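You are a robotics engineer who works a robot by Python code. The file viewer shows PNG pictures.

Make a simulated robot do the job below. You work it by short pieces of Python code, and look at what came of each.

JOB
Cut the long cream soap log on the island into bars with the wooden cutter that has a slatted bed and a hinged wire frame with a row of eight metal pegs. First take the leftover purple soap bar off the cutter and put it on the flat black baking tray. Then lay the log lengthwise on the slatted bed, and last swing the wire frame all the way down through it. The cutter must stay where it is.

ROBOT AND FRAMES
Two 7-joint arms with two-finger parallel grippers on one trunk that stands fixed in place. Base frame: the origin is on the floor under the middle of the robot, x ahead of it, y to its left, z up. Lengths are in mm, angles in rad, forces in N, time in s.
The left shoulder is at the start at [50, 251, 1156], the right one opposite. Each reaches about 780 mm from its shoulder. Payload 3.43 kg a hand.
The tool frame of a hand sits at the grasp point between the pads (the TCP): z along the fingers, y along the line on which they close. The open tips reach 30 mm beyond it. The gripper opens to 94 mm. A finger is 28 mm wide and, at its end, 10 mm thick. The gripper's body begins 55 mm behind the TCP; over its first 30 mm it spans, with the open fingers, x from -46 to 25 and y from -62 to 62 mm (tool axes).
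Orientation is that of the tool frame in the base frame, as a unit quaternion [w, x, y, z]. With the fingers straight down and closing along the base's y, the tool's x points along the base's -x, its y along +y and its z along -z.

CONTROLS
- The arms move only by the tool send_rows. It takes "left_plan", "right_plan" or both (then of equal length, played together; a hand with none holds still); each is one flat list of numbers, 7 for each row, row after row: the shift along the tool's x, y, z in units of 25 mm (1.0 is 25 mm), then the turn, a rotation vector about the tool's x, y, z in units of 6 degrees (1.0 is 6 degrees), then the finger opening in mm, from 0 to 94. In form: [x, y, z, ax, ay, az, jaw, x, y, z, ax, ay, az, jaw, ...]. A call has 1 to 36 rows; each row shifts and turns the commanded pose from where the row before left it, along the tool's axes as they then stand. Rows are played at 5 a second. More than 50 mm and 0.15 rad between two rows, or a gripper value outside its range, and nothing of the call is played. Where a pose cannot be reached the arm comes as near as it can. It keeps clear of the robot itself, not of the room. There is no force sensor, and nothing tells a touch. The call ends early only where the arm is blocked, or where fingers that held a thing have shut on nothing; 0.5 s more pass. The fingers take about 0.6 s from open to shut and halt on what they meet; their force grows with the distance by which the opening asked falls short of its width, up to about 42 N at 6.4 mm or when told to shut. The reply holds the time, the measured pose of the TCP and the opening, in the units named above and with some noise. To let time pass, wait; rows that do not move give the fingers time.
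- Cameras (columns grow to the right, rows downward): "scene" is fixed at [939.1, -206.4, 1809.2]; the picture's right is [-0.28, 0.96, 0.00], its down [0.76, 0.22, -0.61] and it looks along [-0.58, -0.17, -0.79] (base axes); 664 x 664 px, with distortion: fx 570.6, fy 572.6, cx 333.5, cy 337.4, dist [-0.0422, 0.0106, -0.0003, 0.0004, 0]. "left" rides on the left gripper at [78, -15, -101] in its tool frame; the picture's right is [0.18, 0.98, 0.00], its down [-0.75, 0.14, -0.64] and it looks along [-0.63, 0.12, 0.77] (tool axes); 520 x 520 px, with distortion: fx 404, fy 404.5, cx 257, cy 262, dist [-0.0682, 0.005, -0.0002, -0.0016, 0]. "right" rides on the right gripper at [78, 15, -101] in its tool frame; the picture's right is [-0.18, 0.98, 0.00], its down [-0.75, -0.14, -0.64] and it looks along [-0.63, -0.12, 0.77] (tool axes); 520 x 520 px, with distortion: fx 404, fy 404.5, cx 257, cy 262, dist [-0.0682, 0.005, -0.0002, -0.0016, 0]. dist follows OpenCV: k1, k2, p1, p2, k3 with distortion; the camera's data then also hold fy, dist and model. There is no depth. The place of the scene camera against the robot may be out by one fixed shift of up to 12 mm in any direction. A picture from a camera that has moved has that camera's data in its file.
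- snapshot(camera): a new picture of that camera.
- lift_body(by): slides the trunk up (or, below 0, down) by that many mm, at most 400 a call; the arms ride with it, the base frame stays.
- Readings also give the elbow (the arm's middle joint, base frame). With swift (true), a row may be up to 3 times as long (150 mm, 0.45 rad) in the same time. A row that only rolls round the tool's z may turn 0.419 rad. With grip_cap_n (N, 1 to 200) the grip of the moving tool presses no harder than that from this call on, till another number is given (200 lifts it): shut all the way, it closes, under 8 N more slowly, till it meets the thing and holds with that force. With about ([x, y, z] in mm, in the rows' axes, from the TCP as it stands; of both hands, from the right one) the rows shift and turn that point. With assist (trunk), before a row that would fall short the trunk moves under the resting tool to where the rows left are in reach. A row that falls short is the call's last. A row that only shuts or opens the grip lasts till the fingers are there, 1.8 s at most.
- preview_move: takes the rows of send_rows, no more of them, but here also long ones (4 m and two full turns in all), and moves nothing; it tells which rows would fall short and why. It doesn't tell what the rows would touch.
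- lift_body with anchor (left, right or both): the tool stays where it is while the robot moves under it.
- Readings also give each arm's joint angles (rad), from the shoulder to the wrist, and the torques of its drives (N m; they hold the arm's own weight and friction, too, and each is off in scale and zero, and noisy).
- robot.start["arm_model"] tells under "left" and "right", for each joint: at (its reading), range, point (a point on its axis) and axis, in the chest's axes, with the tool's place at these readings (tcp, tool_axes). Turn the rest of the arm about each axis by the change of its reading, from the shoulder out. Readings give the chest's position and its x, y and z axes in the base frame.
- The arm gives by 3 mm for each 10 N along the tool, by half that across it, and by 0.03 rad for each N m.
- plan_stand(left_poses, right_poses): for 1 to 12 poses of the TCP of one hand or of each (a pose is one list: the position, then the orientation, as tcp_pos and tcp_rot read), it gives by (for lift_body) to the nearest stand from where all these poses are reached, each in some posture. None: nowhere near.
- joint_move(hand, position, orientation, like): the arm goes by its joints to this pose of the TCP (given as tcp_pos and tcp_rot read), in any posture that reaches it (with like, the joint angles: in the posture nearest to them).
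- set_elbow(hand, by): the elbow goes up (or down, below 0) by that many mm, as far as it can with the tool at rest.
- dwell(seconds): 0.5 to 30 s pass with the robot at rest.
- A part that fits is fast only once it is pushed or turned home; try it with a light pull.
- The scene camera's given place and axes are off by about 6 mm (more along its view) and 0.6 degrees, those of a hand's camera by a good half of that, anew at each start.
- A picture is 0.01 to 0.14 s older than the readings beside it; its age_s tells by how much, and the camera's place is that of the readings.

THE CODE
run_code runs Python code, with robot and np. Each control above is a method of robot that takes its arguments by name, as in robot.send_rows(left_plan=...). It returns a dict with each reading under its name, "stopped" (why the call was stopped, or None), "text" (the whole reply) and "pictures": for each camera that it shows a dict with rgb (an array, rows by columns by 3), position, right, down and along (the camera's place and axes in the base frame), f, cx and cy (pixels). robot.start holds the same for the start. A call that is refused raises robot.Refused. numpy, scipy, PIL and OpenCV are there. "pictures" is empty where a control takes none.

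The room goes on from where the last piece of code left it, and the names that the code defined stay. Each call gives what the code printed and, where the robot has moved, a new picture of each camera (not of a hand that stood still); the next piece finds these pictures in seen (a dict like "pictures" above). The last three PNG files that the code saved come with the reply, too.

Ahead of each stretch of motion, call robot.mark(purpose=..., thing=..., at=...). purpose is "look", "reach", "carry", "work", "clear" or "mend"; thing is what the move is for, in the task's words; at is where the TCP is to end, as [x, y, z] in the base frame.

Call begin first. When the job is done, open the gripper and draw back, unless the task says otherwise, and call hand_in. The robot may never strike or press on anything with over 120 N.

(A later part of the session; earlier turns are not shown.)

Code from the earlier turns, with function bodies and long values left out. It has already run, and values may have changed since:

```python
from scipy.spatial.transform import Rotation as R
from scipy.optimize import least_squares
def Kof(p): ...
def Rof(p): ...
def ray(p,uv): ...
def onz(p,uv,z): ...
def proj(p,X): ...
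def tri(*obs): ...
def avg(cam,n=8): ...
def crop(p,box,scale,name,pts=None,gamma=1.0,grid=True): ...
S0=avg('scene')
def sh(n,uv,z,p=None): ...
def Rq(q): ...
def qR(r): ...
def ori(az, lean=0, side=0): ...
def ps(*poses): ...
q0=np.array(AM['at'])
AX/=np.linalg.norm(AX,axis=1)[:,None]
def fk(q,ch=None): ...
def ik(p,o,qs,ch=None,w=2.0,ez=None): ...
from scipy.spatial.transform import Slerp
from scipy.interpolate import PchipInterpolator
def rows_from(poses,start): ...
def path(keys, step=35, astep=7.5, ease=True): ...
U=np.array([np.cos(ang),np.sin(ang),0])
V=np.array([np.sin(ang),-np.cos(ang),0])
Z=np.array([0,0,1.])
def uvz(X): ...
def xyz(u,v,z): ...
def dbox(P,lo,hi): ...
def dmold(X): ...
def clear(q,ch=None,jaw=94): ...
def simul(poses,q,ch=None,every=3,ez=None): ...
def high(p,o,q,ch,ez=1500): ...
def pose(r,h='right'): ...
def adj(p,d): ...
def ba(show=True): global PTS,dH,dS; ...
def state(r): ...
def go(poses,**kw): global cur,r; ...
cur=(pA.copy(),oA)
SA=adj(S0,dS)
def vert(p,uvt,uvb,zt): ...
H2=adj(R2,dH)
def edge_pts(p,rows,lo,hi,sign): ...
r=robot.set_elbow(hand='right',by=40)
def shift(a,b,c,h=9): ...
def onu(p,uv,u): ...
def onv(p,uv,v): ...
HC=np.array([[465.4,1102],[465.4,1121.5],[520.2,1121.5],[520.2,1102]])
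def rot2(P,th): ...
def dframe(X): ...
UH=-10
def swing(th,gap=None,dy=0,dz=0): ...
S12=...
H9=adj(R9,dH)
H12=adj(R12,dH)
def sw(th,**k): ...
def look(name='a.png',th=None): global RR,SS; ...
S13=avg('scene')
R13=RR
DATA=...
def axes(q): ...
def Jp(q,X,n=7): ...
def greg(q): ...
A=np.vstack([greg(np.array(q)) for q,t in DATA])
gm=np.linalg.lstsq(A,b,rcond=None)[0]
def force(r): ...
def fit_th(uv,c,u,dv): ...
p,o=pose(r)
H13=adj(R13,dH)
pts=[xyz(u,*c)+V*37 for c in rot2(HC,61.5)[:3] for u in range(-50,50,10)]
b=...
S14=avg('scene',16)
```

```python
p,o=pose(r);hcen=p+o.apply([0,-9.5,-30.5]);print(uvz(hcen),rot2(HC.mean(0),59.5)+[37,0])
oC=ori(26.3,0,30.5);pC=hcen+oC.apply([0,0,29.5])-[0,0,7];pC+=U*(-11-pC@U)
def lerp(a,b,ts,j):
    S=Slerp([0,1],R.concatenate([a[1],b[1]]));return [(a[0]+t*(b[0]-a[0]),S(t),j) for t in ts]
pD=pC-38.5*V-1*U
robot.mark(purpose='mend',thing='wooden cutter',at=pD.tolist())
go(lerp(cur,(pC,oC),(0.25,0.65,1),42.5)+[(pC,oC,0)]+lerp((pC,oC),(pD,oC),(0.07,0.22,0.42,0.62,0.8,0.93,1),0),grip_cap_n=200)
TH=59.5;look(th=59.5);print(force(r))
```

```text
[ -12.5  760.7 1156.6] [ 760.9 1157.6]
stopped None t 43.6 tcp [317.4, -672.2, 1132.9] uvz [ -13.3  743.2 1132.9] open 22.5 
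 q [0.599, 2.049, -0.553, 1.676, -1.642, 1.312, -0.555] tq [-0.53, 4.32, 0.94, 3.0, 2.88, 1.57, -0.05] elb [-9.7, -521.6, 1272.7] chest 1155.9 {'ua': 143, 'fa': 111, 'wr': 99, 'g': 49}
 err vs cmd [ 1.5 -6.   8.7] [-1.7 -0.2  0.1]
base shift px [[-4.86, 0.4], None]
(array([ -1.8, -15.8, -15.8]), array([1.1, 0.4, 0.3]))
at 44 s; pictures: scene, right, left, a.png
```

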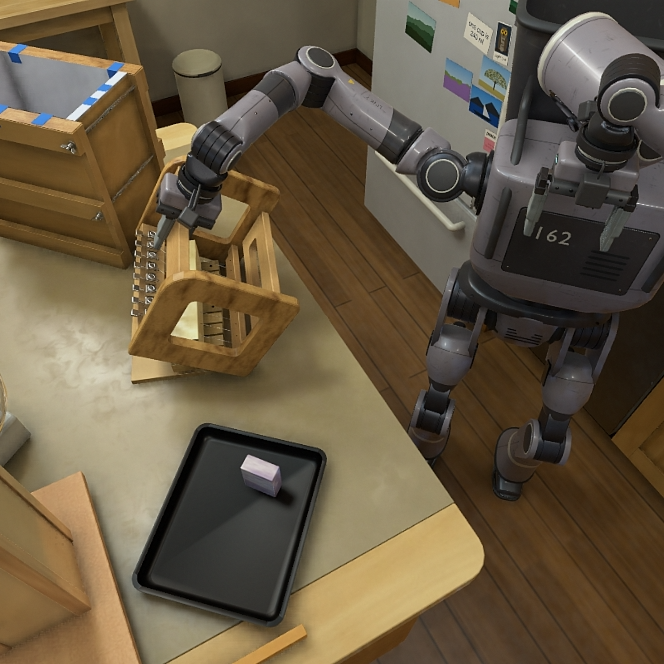

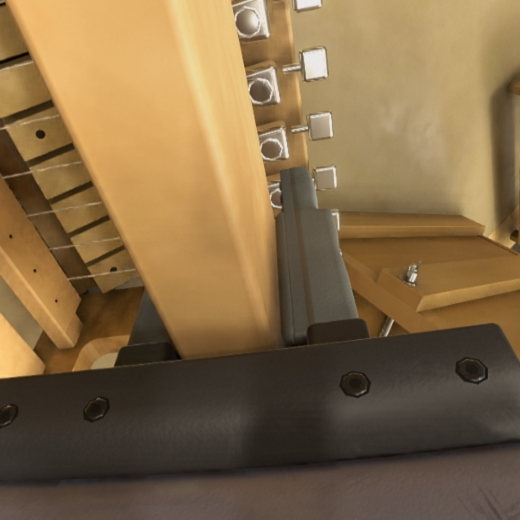

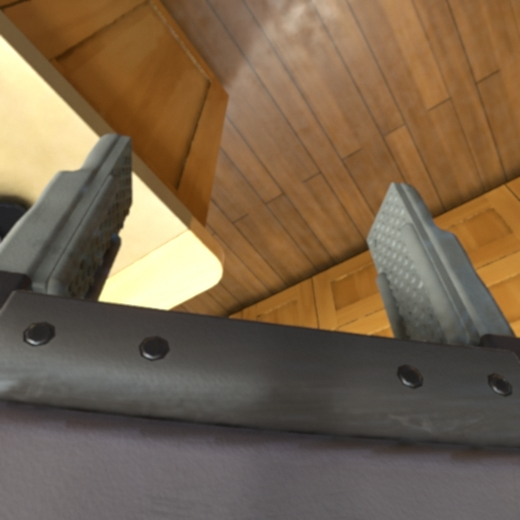

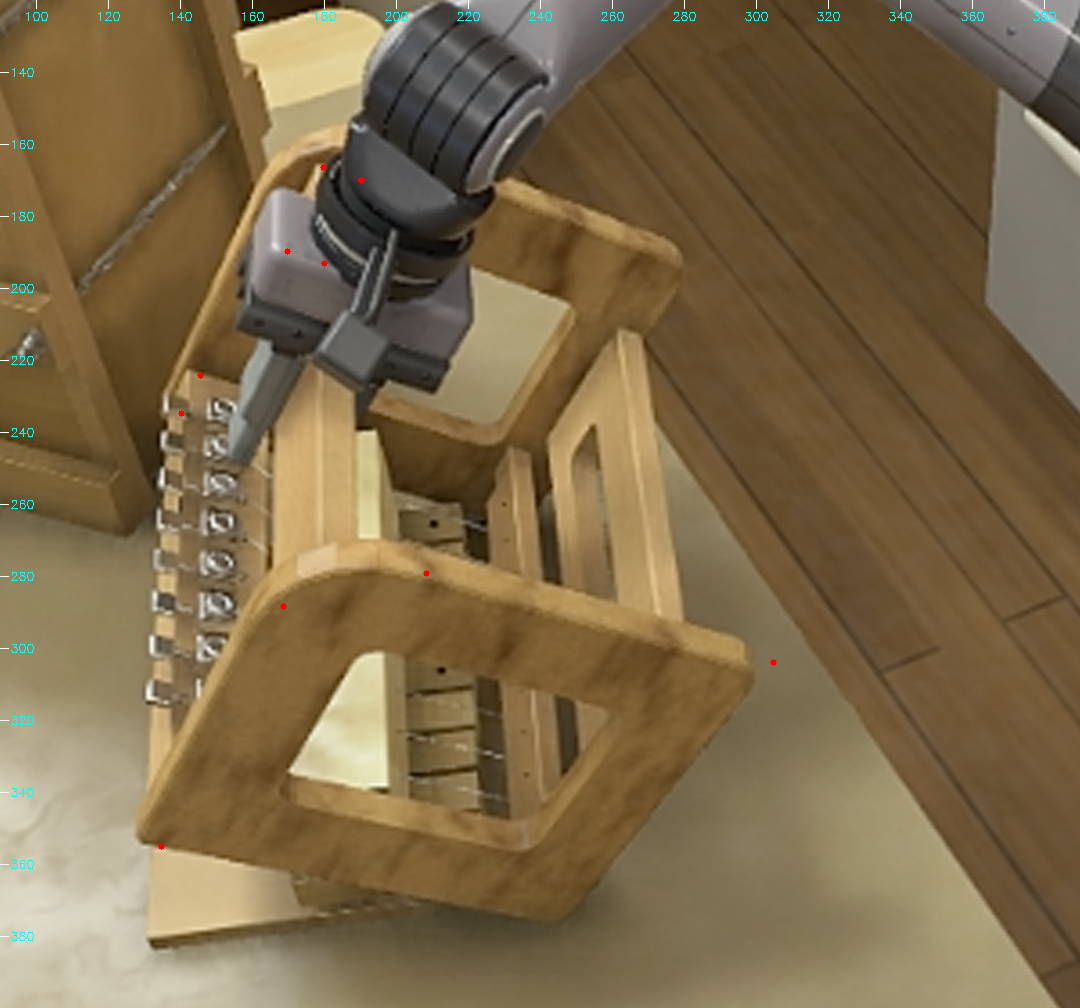

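```python
CASES=[([0.335,1.89,-0.237,1.333,-1.604,1.443,-0.777],[-3.07,1.04,-4.05,-0.84,-0.24,-0.15,0.27],[-4.5,3.9,19.9],[-0.9,0.3,-0.1]),
([0.599,2.049,-0.553,1.676,-1.642,1.312,-0.555],[-0.53,4.32,0.94,3.0,2.88,1.57,-0.05],[1.5,-6,8.7],[-1.7,-0.2,0.1])]
def cvec(x): return np.array([x[0],x[0],x[1],x[1],x[2],x[2],x[2]])
def f(x):
    out=[]
    for q,t,d,a in CASES:
        q=np.array(q);dq=-(np.array(t)-greg(q)@gm)*cvec(x);p,o,_=fk(q)
        out+=list(1000*Jp(q,p).T@dq-d)+list(3*(np.degrees(o.inv().apply(axes(q).T@dq))-a))
    return out
s=least_squares(f,[.002,.002,.005],bounds=(0,1));CJ=cvec(s.x);print(s.x.round(5).tolist(),np.array(s.fun))
def held(th,lag=0):
    c=rot2(HC.mean(0),th);o=ori(26.3,0,90-th+lag);return xyz(-12,c[0],c[1]-1)+o.apply([0,0,29.5]),o
def loaded(p,o,q,Fv,Fz,M):
    # aim that leaves the tool at (p,o) while it presses with Fv forward, Fz down and closing moment M
    q,e=ik(p,o,q);t=Jp(q,p+o.apply([0,0,-50]))@(Fv*V-Fz*Z)+axes(q)@(-M*U);dq=t*CJ
    return p+1000*Jp(q,p).T@dq,R.from_rotvec(axes(q).T@dq)*o,q
q=np.array(r['right_joint angles'])
for th,Fz in((59,45),(65,42),(70,38),(76,35),(82,33)):
    p,o=held(th);pc,oc,q=loaded(p,o,q,4,Fz,0.8);print(th,uvz(p),uvz(pc-p),np.degrees((o.inv()*oc).as_rotvec()),q.round(2).tolist())
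print('now',uvz(pose(r)[0]),'cmd',uvz(cur[0]),fit_th((128.5,352.5),(657.4,1136.1),148,9))
```

```text
[0.00175, 0.00116, 0.0037] [ 3.5 -6.  -2.6 -2.8  0.7  1.6 -2.5  0.6  1.4 -0.2  0.7  1.3]
59 [ -12.   737.1 1132. ] [  4.2  -3.7 -20.5] [ 2.6 -0.7 -1.2] [0.61, 2.05, -0.56, 1.69, -1.62, 1.32, -0.56]
65 [ -12.   757.6 1121.6] [  3.9  -3.2 -20.6] [ 2.4 -0.8 -1. ] [0.51, 1.96, -0.45, 1.51, -1.57, 1.4, -0.68]
70 [ -12.   773.8 1111.4] [  2.5  -2.7 -20.2] [ 2.2 -0.7 -0.7] [0.35, 1.89, -0.3, 1.34, -1.54, 1.46, -0.78]
76 [ -12.   791.9 1097.3] [ -1.8  -2.4 -20.3] [ 2.  -0.7 -0.2] [0.01, 1.9, -0.07, 1.12, -1.4, 1.47, -0.91]
82 [ -12.   808.4 1081.4] [ -6.5  -1.8 -17.7] [ 1.6 -0.8  0.3] [-0.38, 1.95, 0.12, 0.86, -1.19, 1.47, -1.07]
now [ -13.3  743.2 1132.9] cmd [ -12.   737.1 1124.2] (np.float64(57.2), array([2. , 0.9]))
at 44 s; pictures: none, as the robot has not moved
```

```python
pE=pD-9.5*V
go(lerp((pD,oC),(pE,oC),(0.3,0.75,1),0))
def cut(th,dv=3,dz=23,lag=-1,j=0):
    p,o=held(th,0);return p+dv*V-dz*Z,ori(26.3,0,90-th+lag),j
robot.mark(purpose='work',thing='hinged wire frame',at=sw(90)[0].tolist())
c0=cut(58.5)
go(lerp(cur,c0[:2],(0.25,0.6,0.85,1),0)+[cut(th) for th in np.arange(59.3,66.1,0.75)])
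TH=66;look(th=66);print(force(r))
```

```text
stopped None t 44.6 tcp [312.8, -661.4, 1133.5] uvz [ -12.6  731.5 1133.5] open 22.5 
 q [0.62, 2.072, -0.574, 1.721, -1.627, 1.314, -0.534] tq [-0.85, 5.46, 1.89, 1.85, 1.85, 1.01, 0.11] elb [-14.1, -519.2, 1274.7] chest 1155.8 {'ua': 139, 'fa': 100, 'wr': 88, 'g': 37}
 err vs cmd [ 1.2 -3.8  9.3] [-1.2 -0.  -0. ]
stopped None t 47.8 tcp [325.7, -686.0, 1118.5] uvz [ -12.   759.3 1118.5] open 22.5 
 q [0.485, 1.923, -0.422, 1.459, -1.58, 1.422, -0.703] tq [-4.41, -0.51, -5.29, 0.17, 0.7, 0.43, 0.05] elb [24.9, -533.2, 1251.8] chest 1156.5 {'ua': 106, 'fa': 71, 'wr': 81, 'g': 9}
 err vs cmd [-2.1  4.3 21.9] [-0.8  0.   0.1]
base shift px [[2.31, -0.25], None]
(array([ -1.8,   4.6, -34.9]), array([0.1, 0.4, 0.1]))
at 48 s; pictures: scene, right, left, a.png
```

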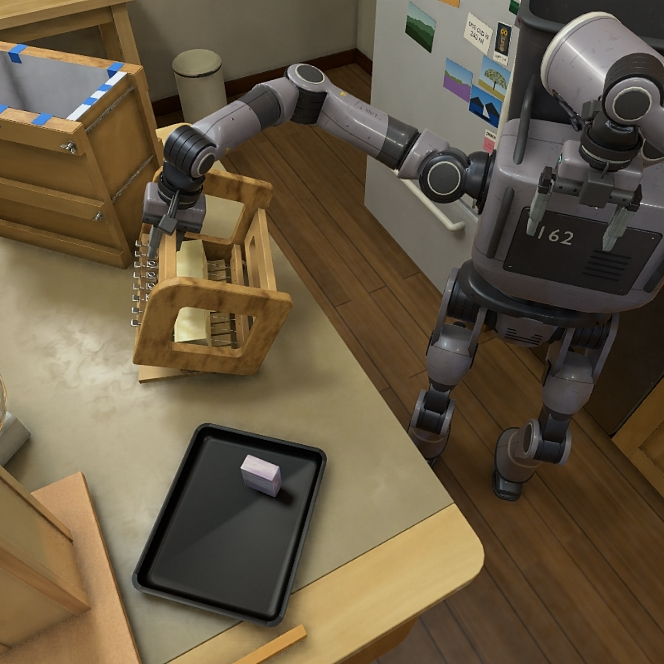

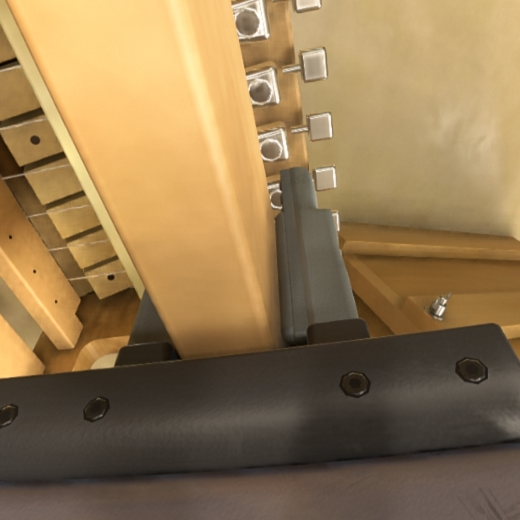

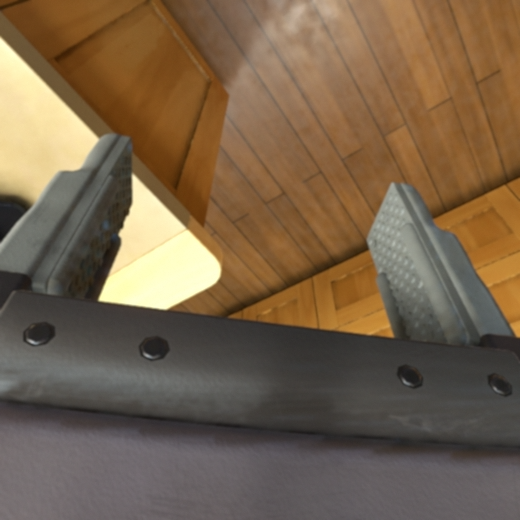

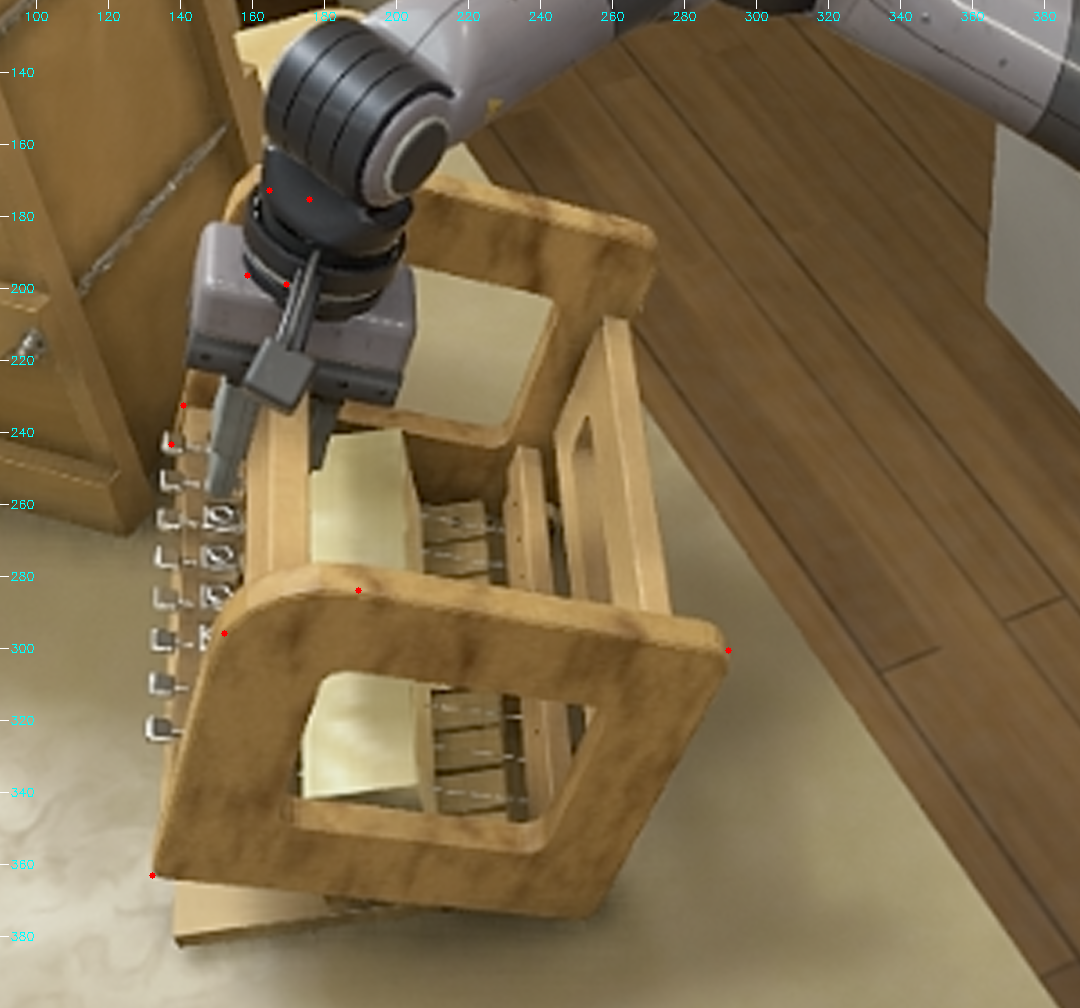

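```python
dzf=PchipInterpolator([66,74,82,95],[23,22,20,19])
lnf=PchipInterpolator([66,74,80,86,95],[23,15.5,11,9,9])
def cut2(th,dv=0,ddz=0):
    top=rot2(HC[:2].mean(0),th);o=ori(26.3,0,float(lnf(th)))
    p=xyz(-12,top[0]-3+dv,top[1]-1)+o.apply([0,0,57])-(float(dzf(th))+ddz)*Z
    return p,o,(0 if th<74.5 else 42)
ths=list(np.arange(66.8,89.3,0.9))+[89.8,90]
PC=[cut2(th,dv=float(np.interp(th,[66,76,90],[6.5,3,2]))) for th in ths]
print(len(PC),uvz(cur[0]),uvz(PC[0][0]),uvz(PC[-1][0]))
t=robot.preview_move(right_plan=rows_from(PC+[cut2(92,2,8)],cur))['text'];print(t)
TH=90;simul(PC,np.array(r['right_joint angles']),every=9)
if t.startswith('every'):
    go(PC);look(th=90);print(force(r))
```

```text
27 [ -12.   764.1 1096.6] [ -12.   765.9 1094.7] [ -12.   835.7 1039.1]
every row is in reach
0 [ 328.6 -691.9 1094.7] e0.0 [0.49, 1.9, -0.47, 1.45, -1.58, 1.39, -0.71] elb [  24.9 -534.7 1242.9] {'ua': 132, 'fa': 82, 'wr': 81, 'g': 46}
9 [ 338.7 -712.4 1078. ] e0.0 [0.14, 1.79, -0.1, 1.19, -1.55, 1.5, -0.86] elb [  61.5 -541.3 1221.7] {'ua': 95, 'fa': 61, 'wr': 92, 'g': 39}
18 [ 349.5 -734.3 1059. ] e0.0 [-0.38, 1.88, 0.18, 0.9, -1.29, 1.43, -1.03] elb [ 104.5 -532.7 1236.6] {'ua': 92, 'fa': 65, 'wr': 87, 'g': 32}
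26 [ 359.5 -754.5 1039.1] e0.0 [-0.72, 1.95, 0.3, 0.67, -1.11, 1.38, -1.17] elb [ 140.8 -525.1 1230.1] {'ua': 84, 'fa': 63, 'wr': 83, 'g': 12}
stopped None t 53.4 tcp [358.8, -750.4, 1057.2] uvz [ -10.8  831.7 1057.2] open 42.5 
 q [-0.693, 1.953, 0.321, 0.675, -1.141, 1.396, -1.162] tq [0.95, 2.25, -0.45, 0.37, -0.23, -1.59, -0.02] elb [138.9, -526.0, 1235.0] chest 1155.6 {'ua': 90, 'fa': 69, 'wr': 85, 'g': 24}
 err vs cmd [-0.7  4.1 18.1] [-1.3  0.1 -0.1]
base shift px [[-1.01, 6.5], [-51.72, 3.68]]
(array([  1.8,  10.8, -26.7]), array([-0.4,  0.2,  0.1]))
at 53 s; pictures: scene, right, a.png
```

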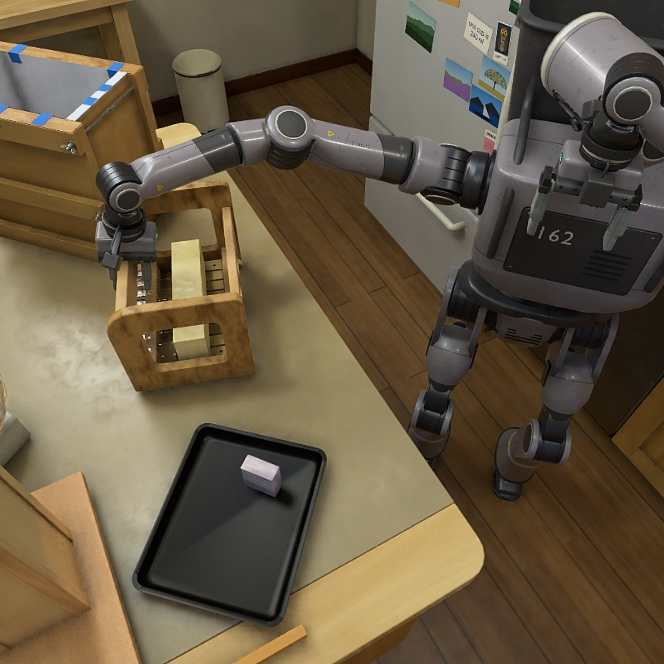

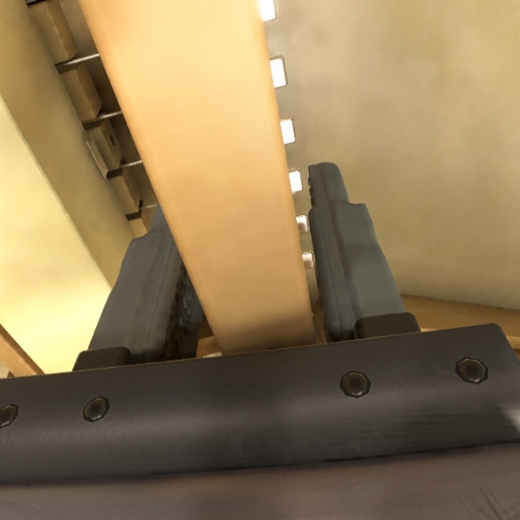

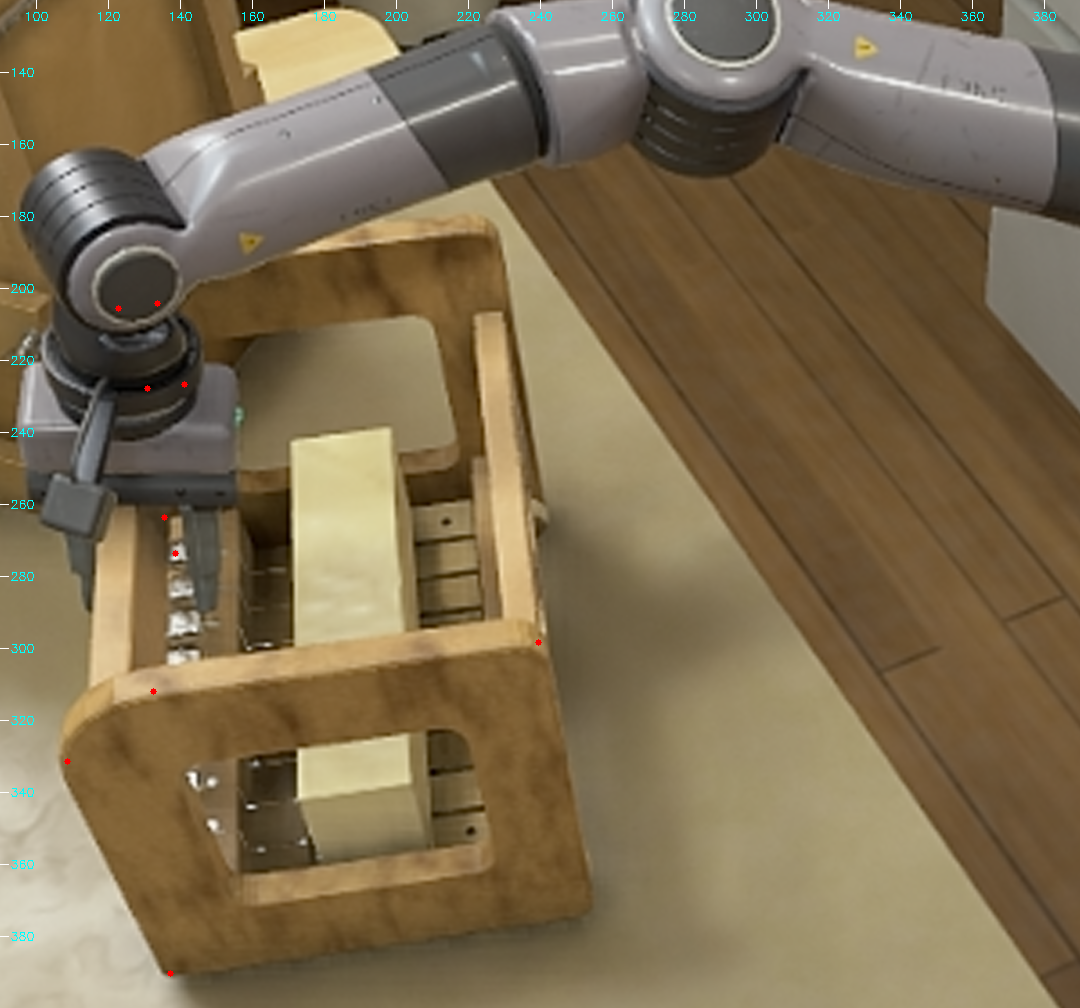

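```python
keys=[[*cur[0],26.3,0,9,42],[*xyz(-11,831,1065),26.3,0,9.5,70],[*xyz(-11,826,1120),26.3,0,13,80],[*xyz(-11,815,1175),26.3,0,18,84],[*xyz(-8,750,1222),26.3,0,17,94],[*xyz(0,590,1260),26.3,0,6,94]]
PR=path(keys,step=30)
q=np.array(r['right_joint angles']);simul(PR,q,every=2)
Cn=np.array([xyz(-11,*c) for c in rot2(HC,90)])
for p,o,j in PR[:9]: print(round(j),o.inv().apply(Cn-p)[:,1:].round(0).tolist())
t=robot.preview_move(right_plan=rows_from(PR,cur))['text'];print(t)
```

```text
0 [ 358.8 -751.6 1053.6] e0.0 [-0.66, 1.95, 0.31, 0.69, -1.15, 1.41, -1.15] elb [ 136.4 -525.2 1234.9] {'ua': 88, 'fa': 69, 'wr': 86, 'g': 25}
2 [ 356.5 -746.1 1112.6] e0.0 [-0.46, 1.98, 0.26, 0.75, -1.25, 1.49, -1.11] elb [ 123.  -521.5 1257.9] {'ua': 109, 'fa': 98, 'wr': 111, 'g': 63}
4 [ 351.9 -736.9 1170.9] e0.0 [-0.25, 2.02, 0.2, 0.85, -1.35, 1.53, -1.05] elb [ 102.1 -517.4 1279.2] {'ua': 133, 'fa': 128, 'wr': 143, 'g': 106}
6 [ 334.9 -698.4 1210.6] e0.0 [-0.02, 2.04, 0.14, 1.03, -1.4, 1.66, -0.94] elb [  73.1 -515.  1292.3] {'ua': 153, 'fa': 153, 'wr': 178, 'g': 93}
8 [ 313.1 -648.3 1233.6] e0.0 [0.2, 2.05, 0.08, 1.25, -1.4, 1.79, -0.79] elb [  42.7 -514.3 1295.3] {'ua': 167, 'fa': 170, 'wr': 203, 'g': 96}
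10 [ 290.5 -596.3 1250.9] e0.0 [0.33, 2.07, 0.07, 1.41, -1.31, 1.91, -0.66] elb [  23.1 -510.7 1299.5] {'ua': 181, 'fa': 187, 'wr': 220, 'g': 120}
12 [ 267.3 -542.5 1259.6] e0.0 [0.42, 2.1, 0.07, 1.54, -1.17, 2.01, -0.5] elb [   7.7 -507.  1302.2] {'ua': 193, 'fa': 200, 'wr': 232, 'g': 146}
13 [ 261.4 -528.9 1260. ] e0.0 [0.44, 2.12, 0.05, 1.58, -1.11, 2.01, -0.47] elb [   1.9 -503.8 1306.1] {'ua': 200, 'fa': 207, 'wr': 235, 'g': 145}
61 [[-5.0, -64.0], [15.0, -60.0], [6.0, -6.0], [-13.0, -9.0]]
75 [[-5.0, -34.0], [14.0, -31.0], [4.0, 23.0], [-15.0, 20.0]]
79 [[-8.0, -5.0], [11.0, -1.0], [-1.0, 53.0], [-20.0, 49.0]]
82 [[-12.0, 24.0], [7.0, 29.0], [-7.0, 82.0], [-26.0, 77.0]]
84 [[-16.0, 53.0], [3.0, 59.0], [-14.0, 111.0], [-32.0, 105.0]]
88 [[-6.0, 81.0], [12.0, 87.0], [-4.0, 139.0], [-23.0, 133.0]]
92 [[13.0, 104.0], [32.0, 110.0], [15.0, 162.0], [-3.0, 156.0]]
94 [[36.0, 123.0], [55.0, 129.0], [39.0, 181.0], [20.0, 176.0]]
94 [[62.0, 140.0], [81.0, 146.0], [66.0, 198.0], [47.0, 193.0]]
every row is in reach
at 53 s; pictures: scene
```

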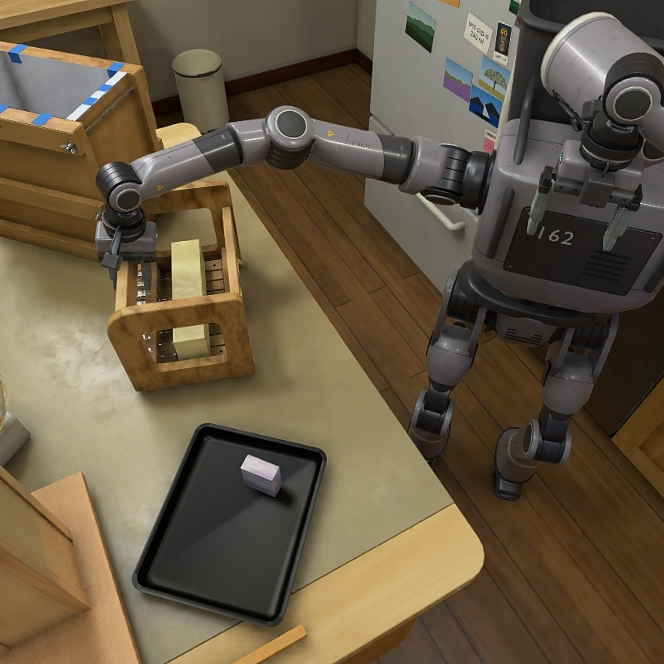

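```python
SP=SS
keys=[[*cur[0],26.3,0,9,80],[*xyz(-11,831,1065),26.3,0,9.5,80],[*xyz(-11,825,1120),26.3,0,13,80],[*xyz(-11,814,1175),26.3,0,17,80],[*xyz(-8,760,1218),26.3,0,16,80],[*xyz(0,670,1245),26.3,0,12,80]]
PR=path(keys,step=30);PR=[(0.5*(cur[0]+PR[0][0]),cur[1],80)]+PR
robot.mark(purpose='clear',thing='hinged wire frame',at=PR[-1][0].tolist())
go(PR)
SF=avg('scene');RF=avg('right')
print('frame vs pressed',[shift(SP,SF,c) for c in((138,388),(238,296),(224,359))])
print('screws vs start',[shift(S12,SF,c,4) for c in((215,265),(220,351))])
print('others',[shift(S0,SF,c) for c in((67,147),(97,217),(134,582),(322,450),(303,630),(80,474))])
crop(SF,(90,160,340,410),4,'a.png',gamma=0.8);crop(RF,(0,0,520,400),2.2,'b.png',gamma=0.8)
```

```text
stopped None t 56.4 tcp [297.1, -601.6, 1244.0] uvz [  -0.2  671.  1244. ] open 80.3 
 q [0.283, 2.19, -0.065, 1.375, -1.176, 1.775, -0.707] tq [4.26, 10.76, 5.49, -2.18, -0.14, -0.03, -0.05] elb [21.5, -493.6, 1327.1] chest 1155.9 {'ua': 209, 'fa': 208, 'wr': 215, 'g': 114}
 err vs cmd [ 0.2 -1.  -1. ] [0.1 0.1 0.3]
frame vs pressed [[-0.33, 0.05], [-0.77, -0.3], [-0.03, 0.16]]
screws vs start [[-1.43, -0.19], [0.39, -0.37]]
others [[0.03, 0.03], [-0.06, 0.11], [-0.0, -0.0], [-0.12, -0.58], [0.02, -0.01], [-0.04, -0.04]]
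at 56 s; pictures: scene, right, left, a.png, b.png
```

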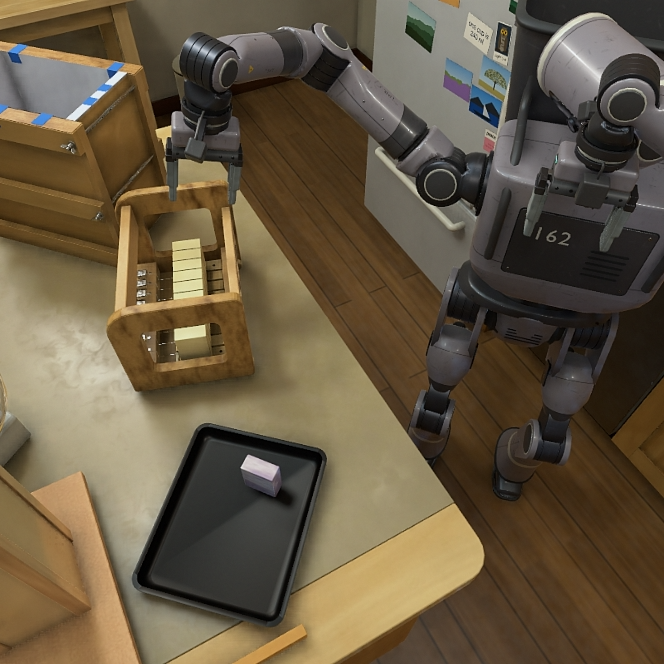

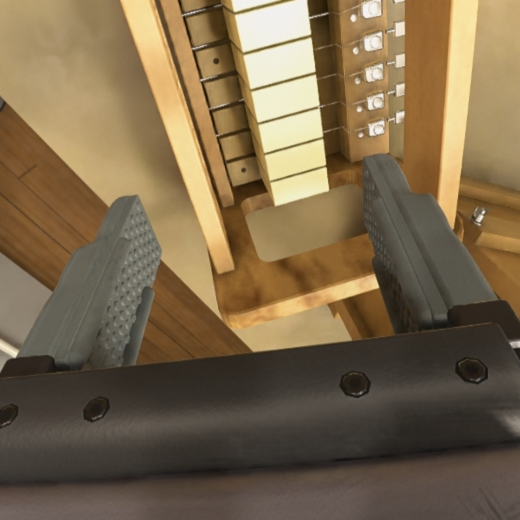

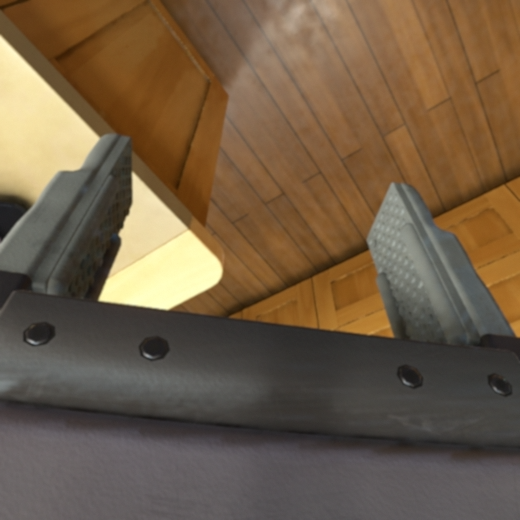

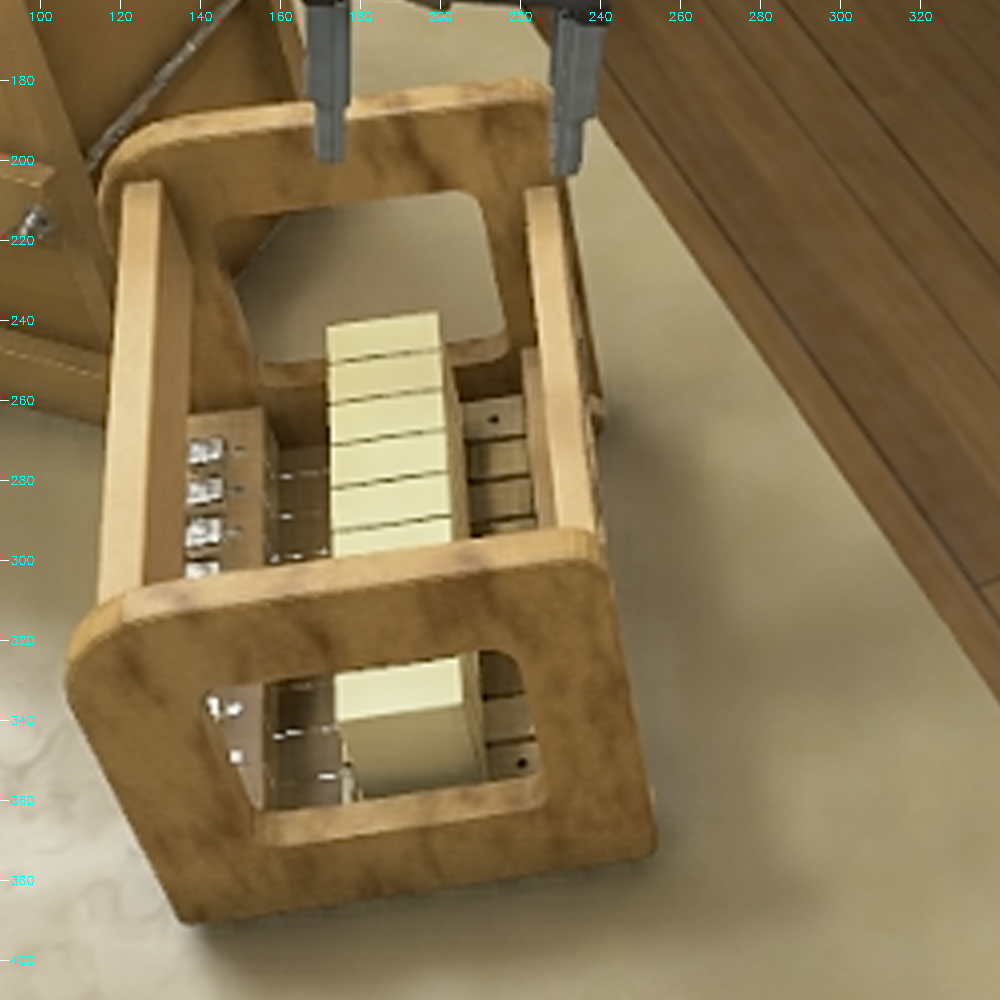

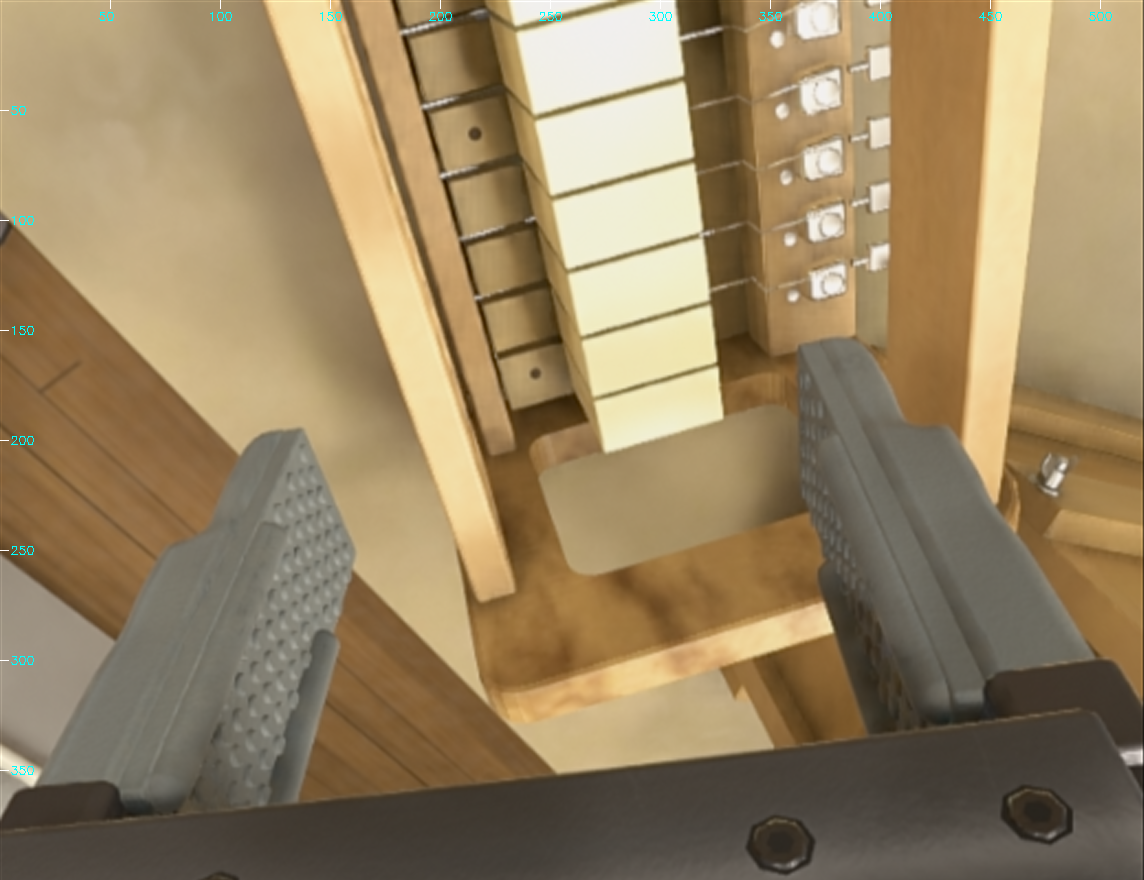

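Request:
hand_in()

```text
Handed in.
```

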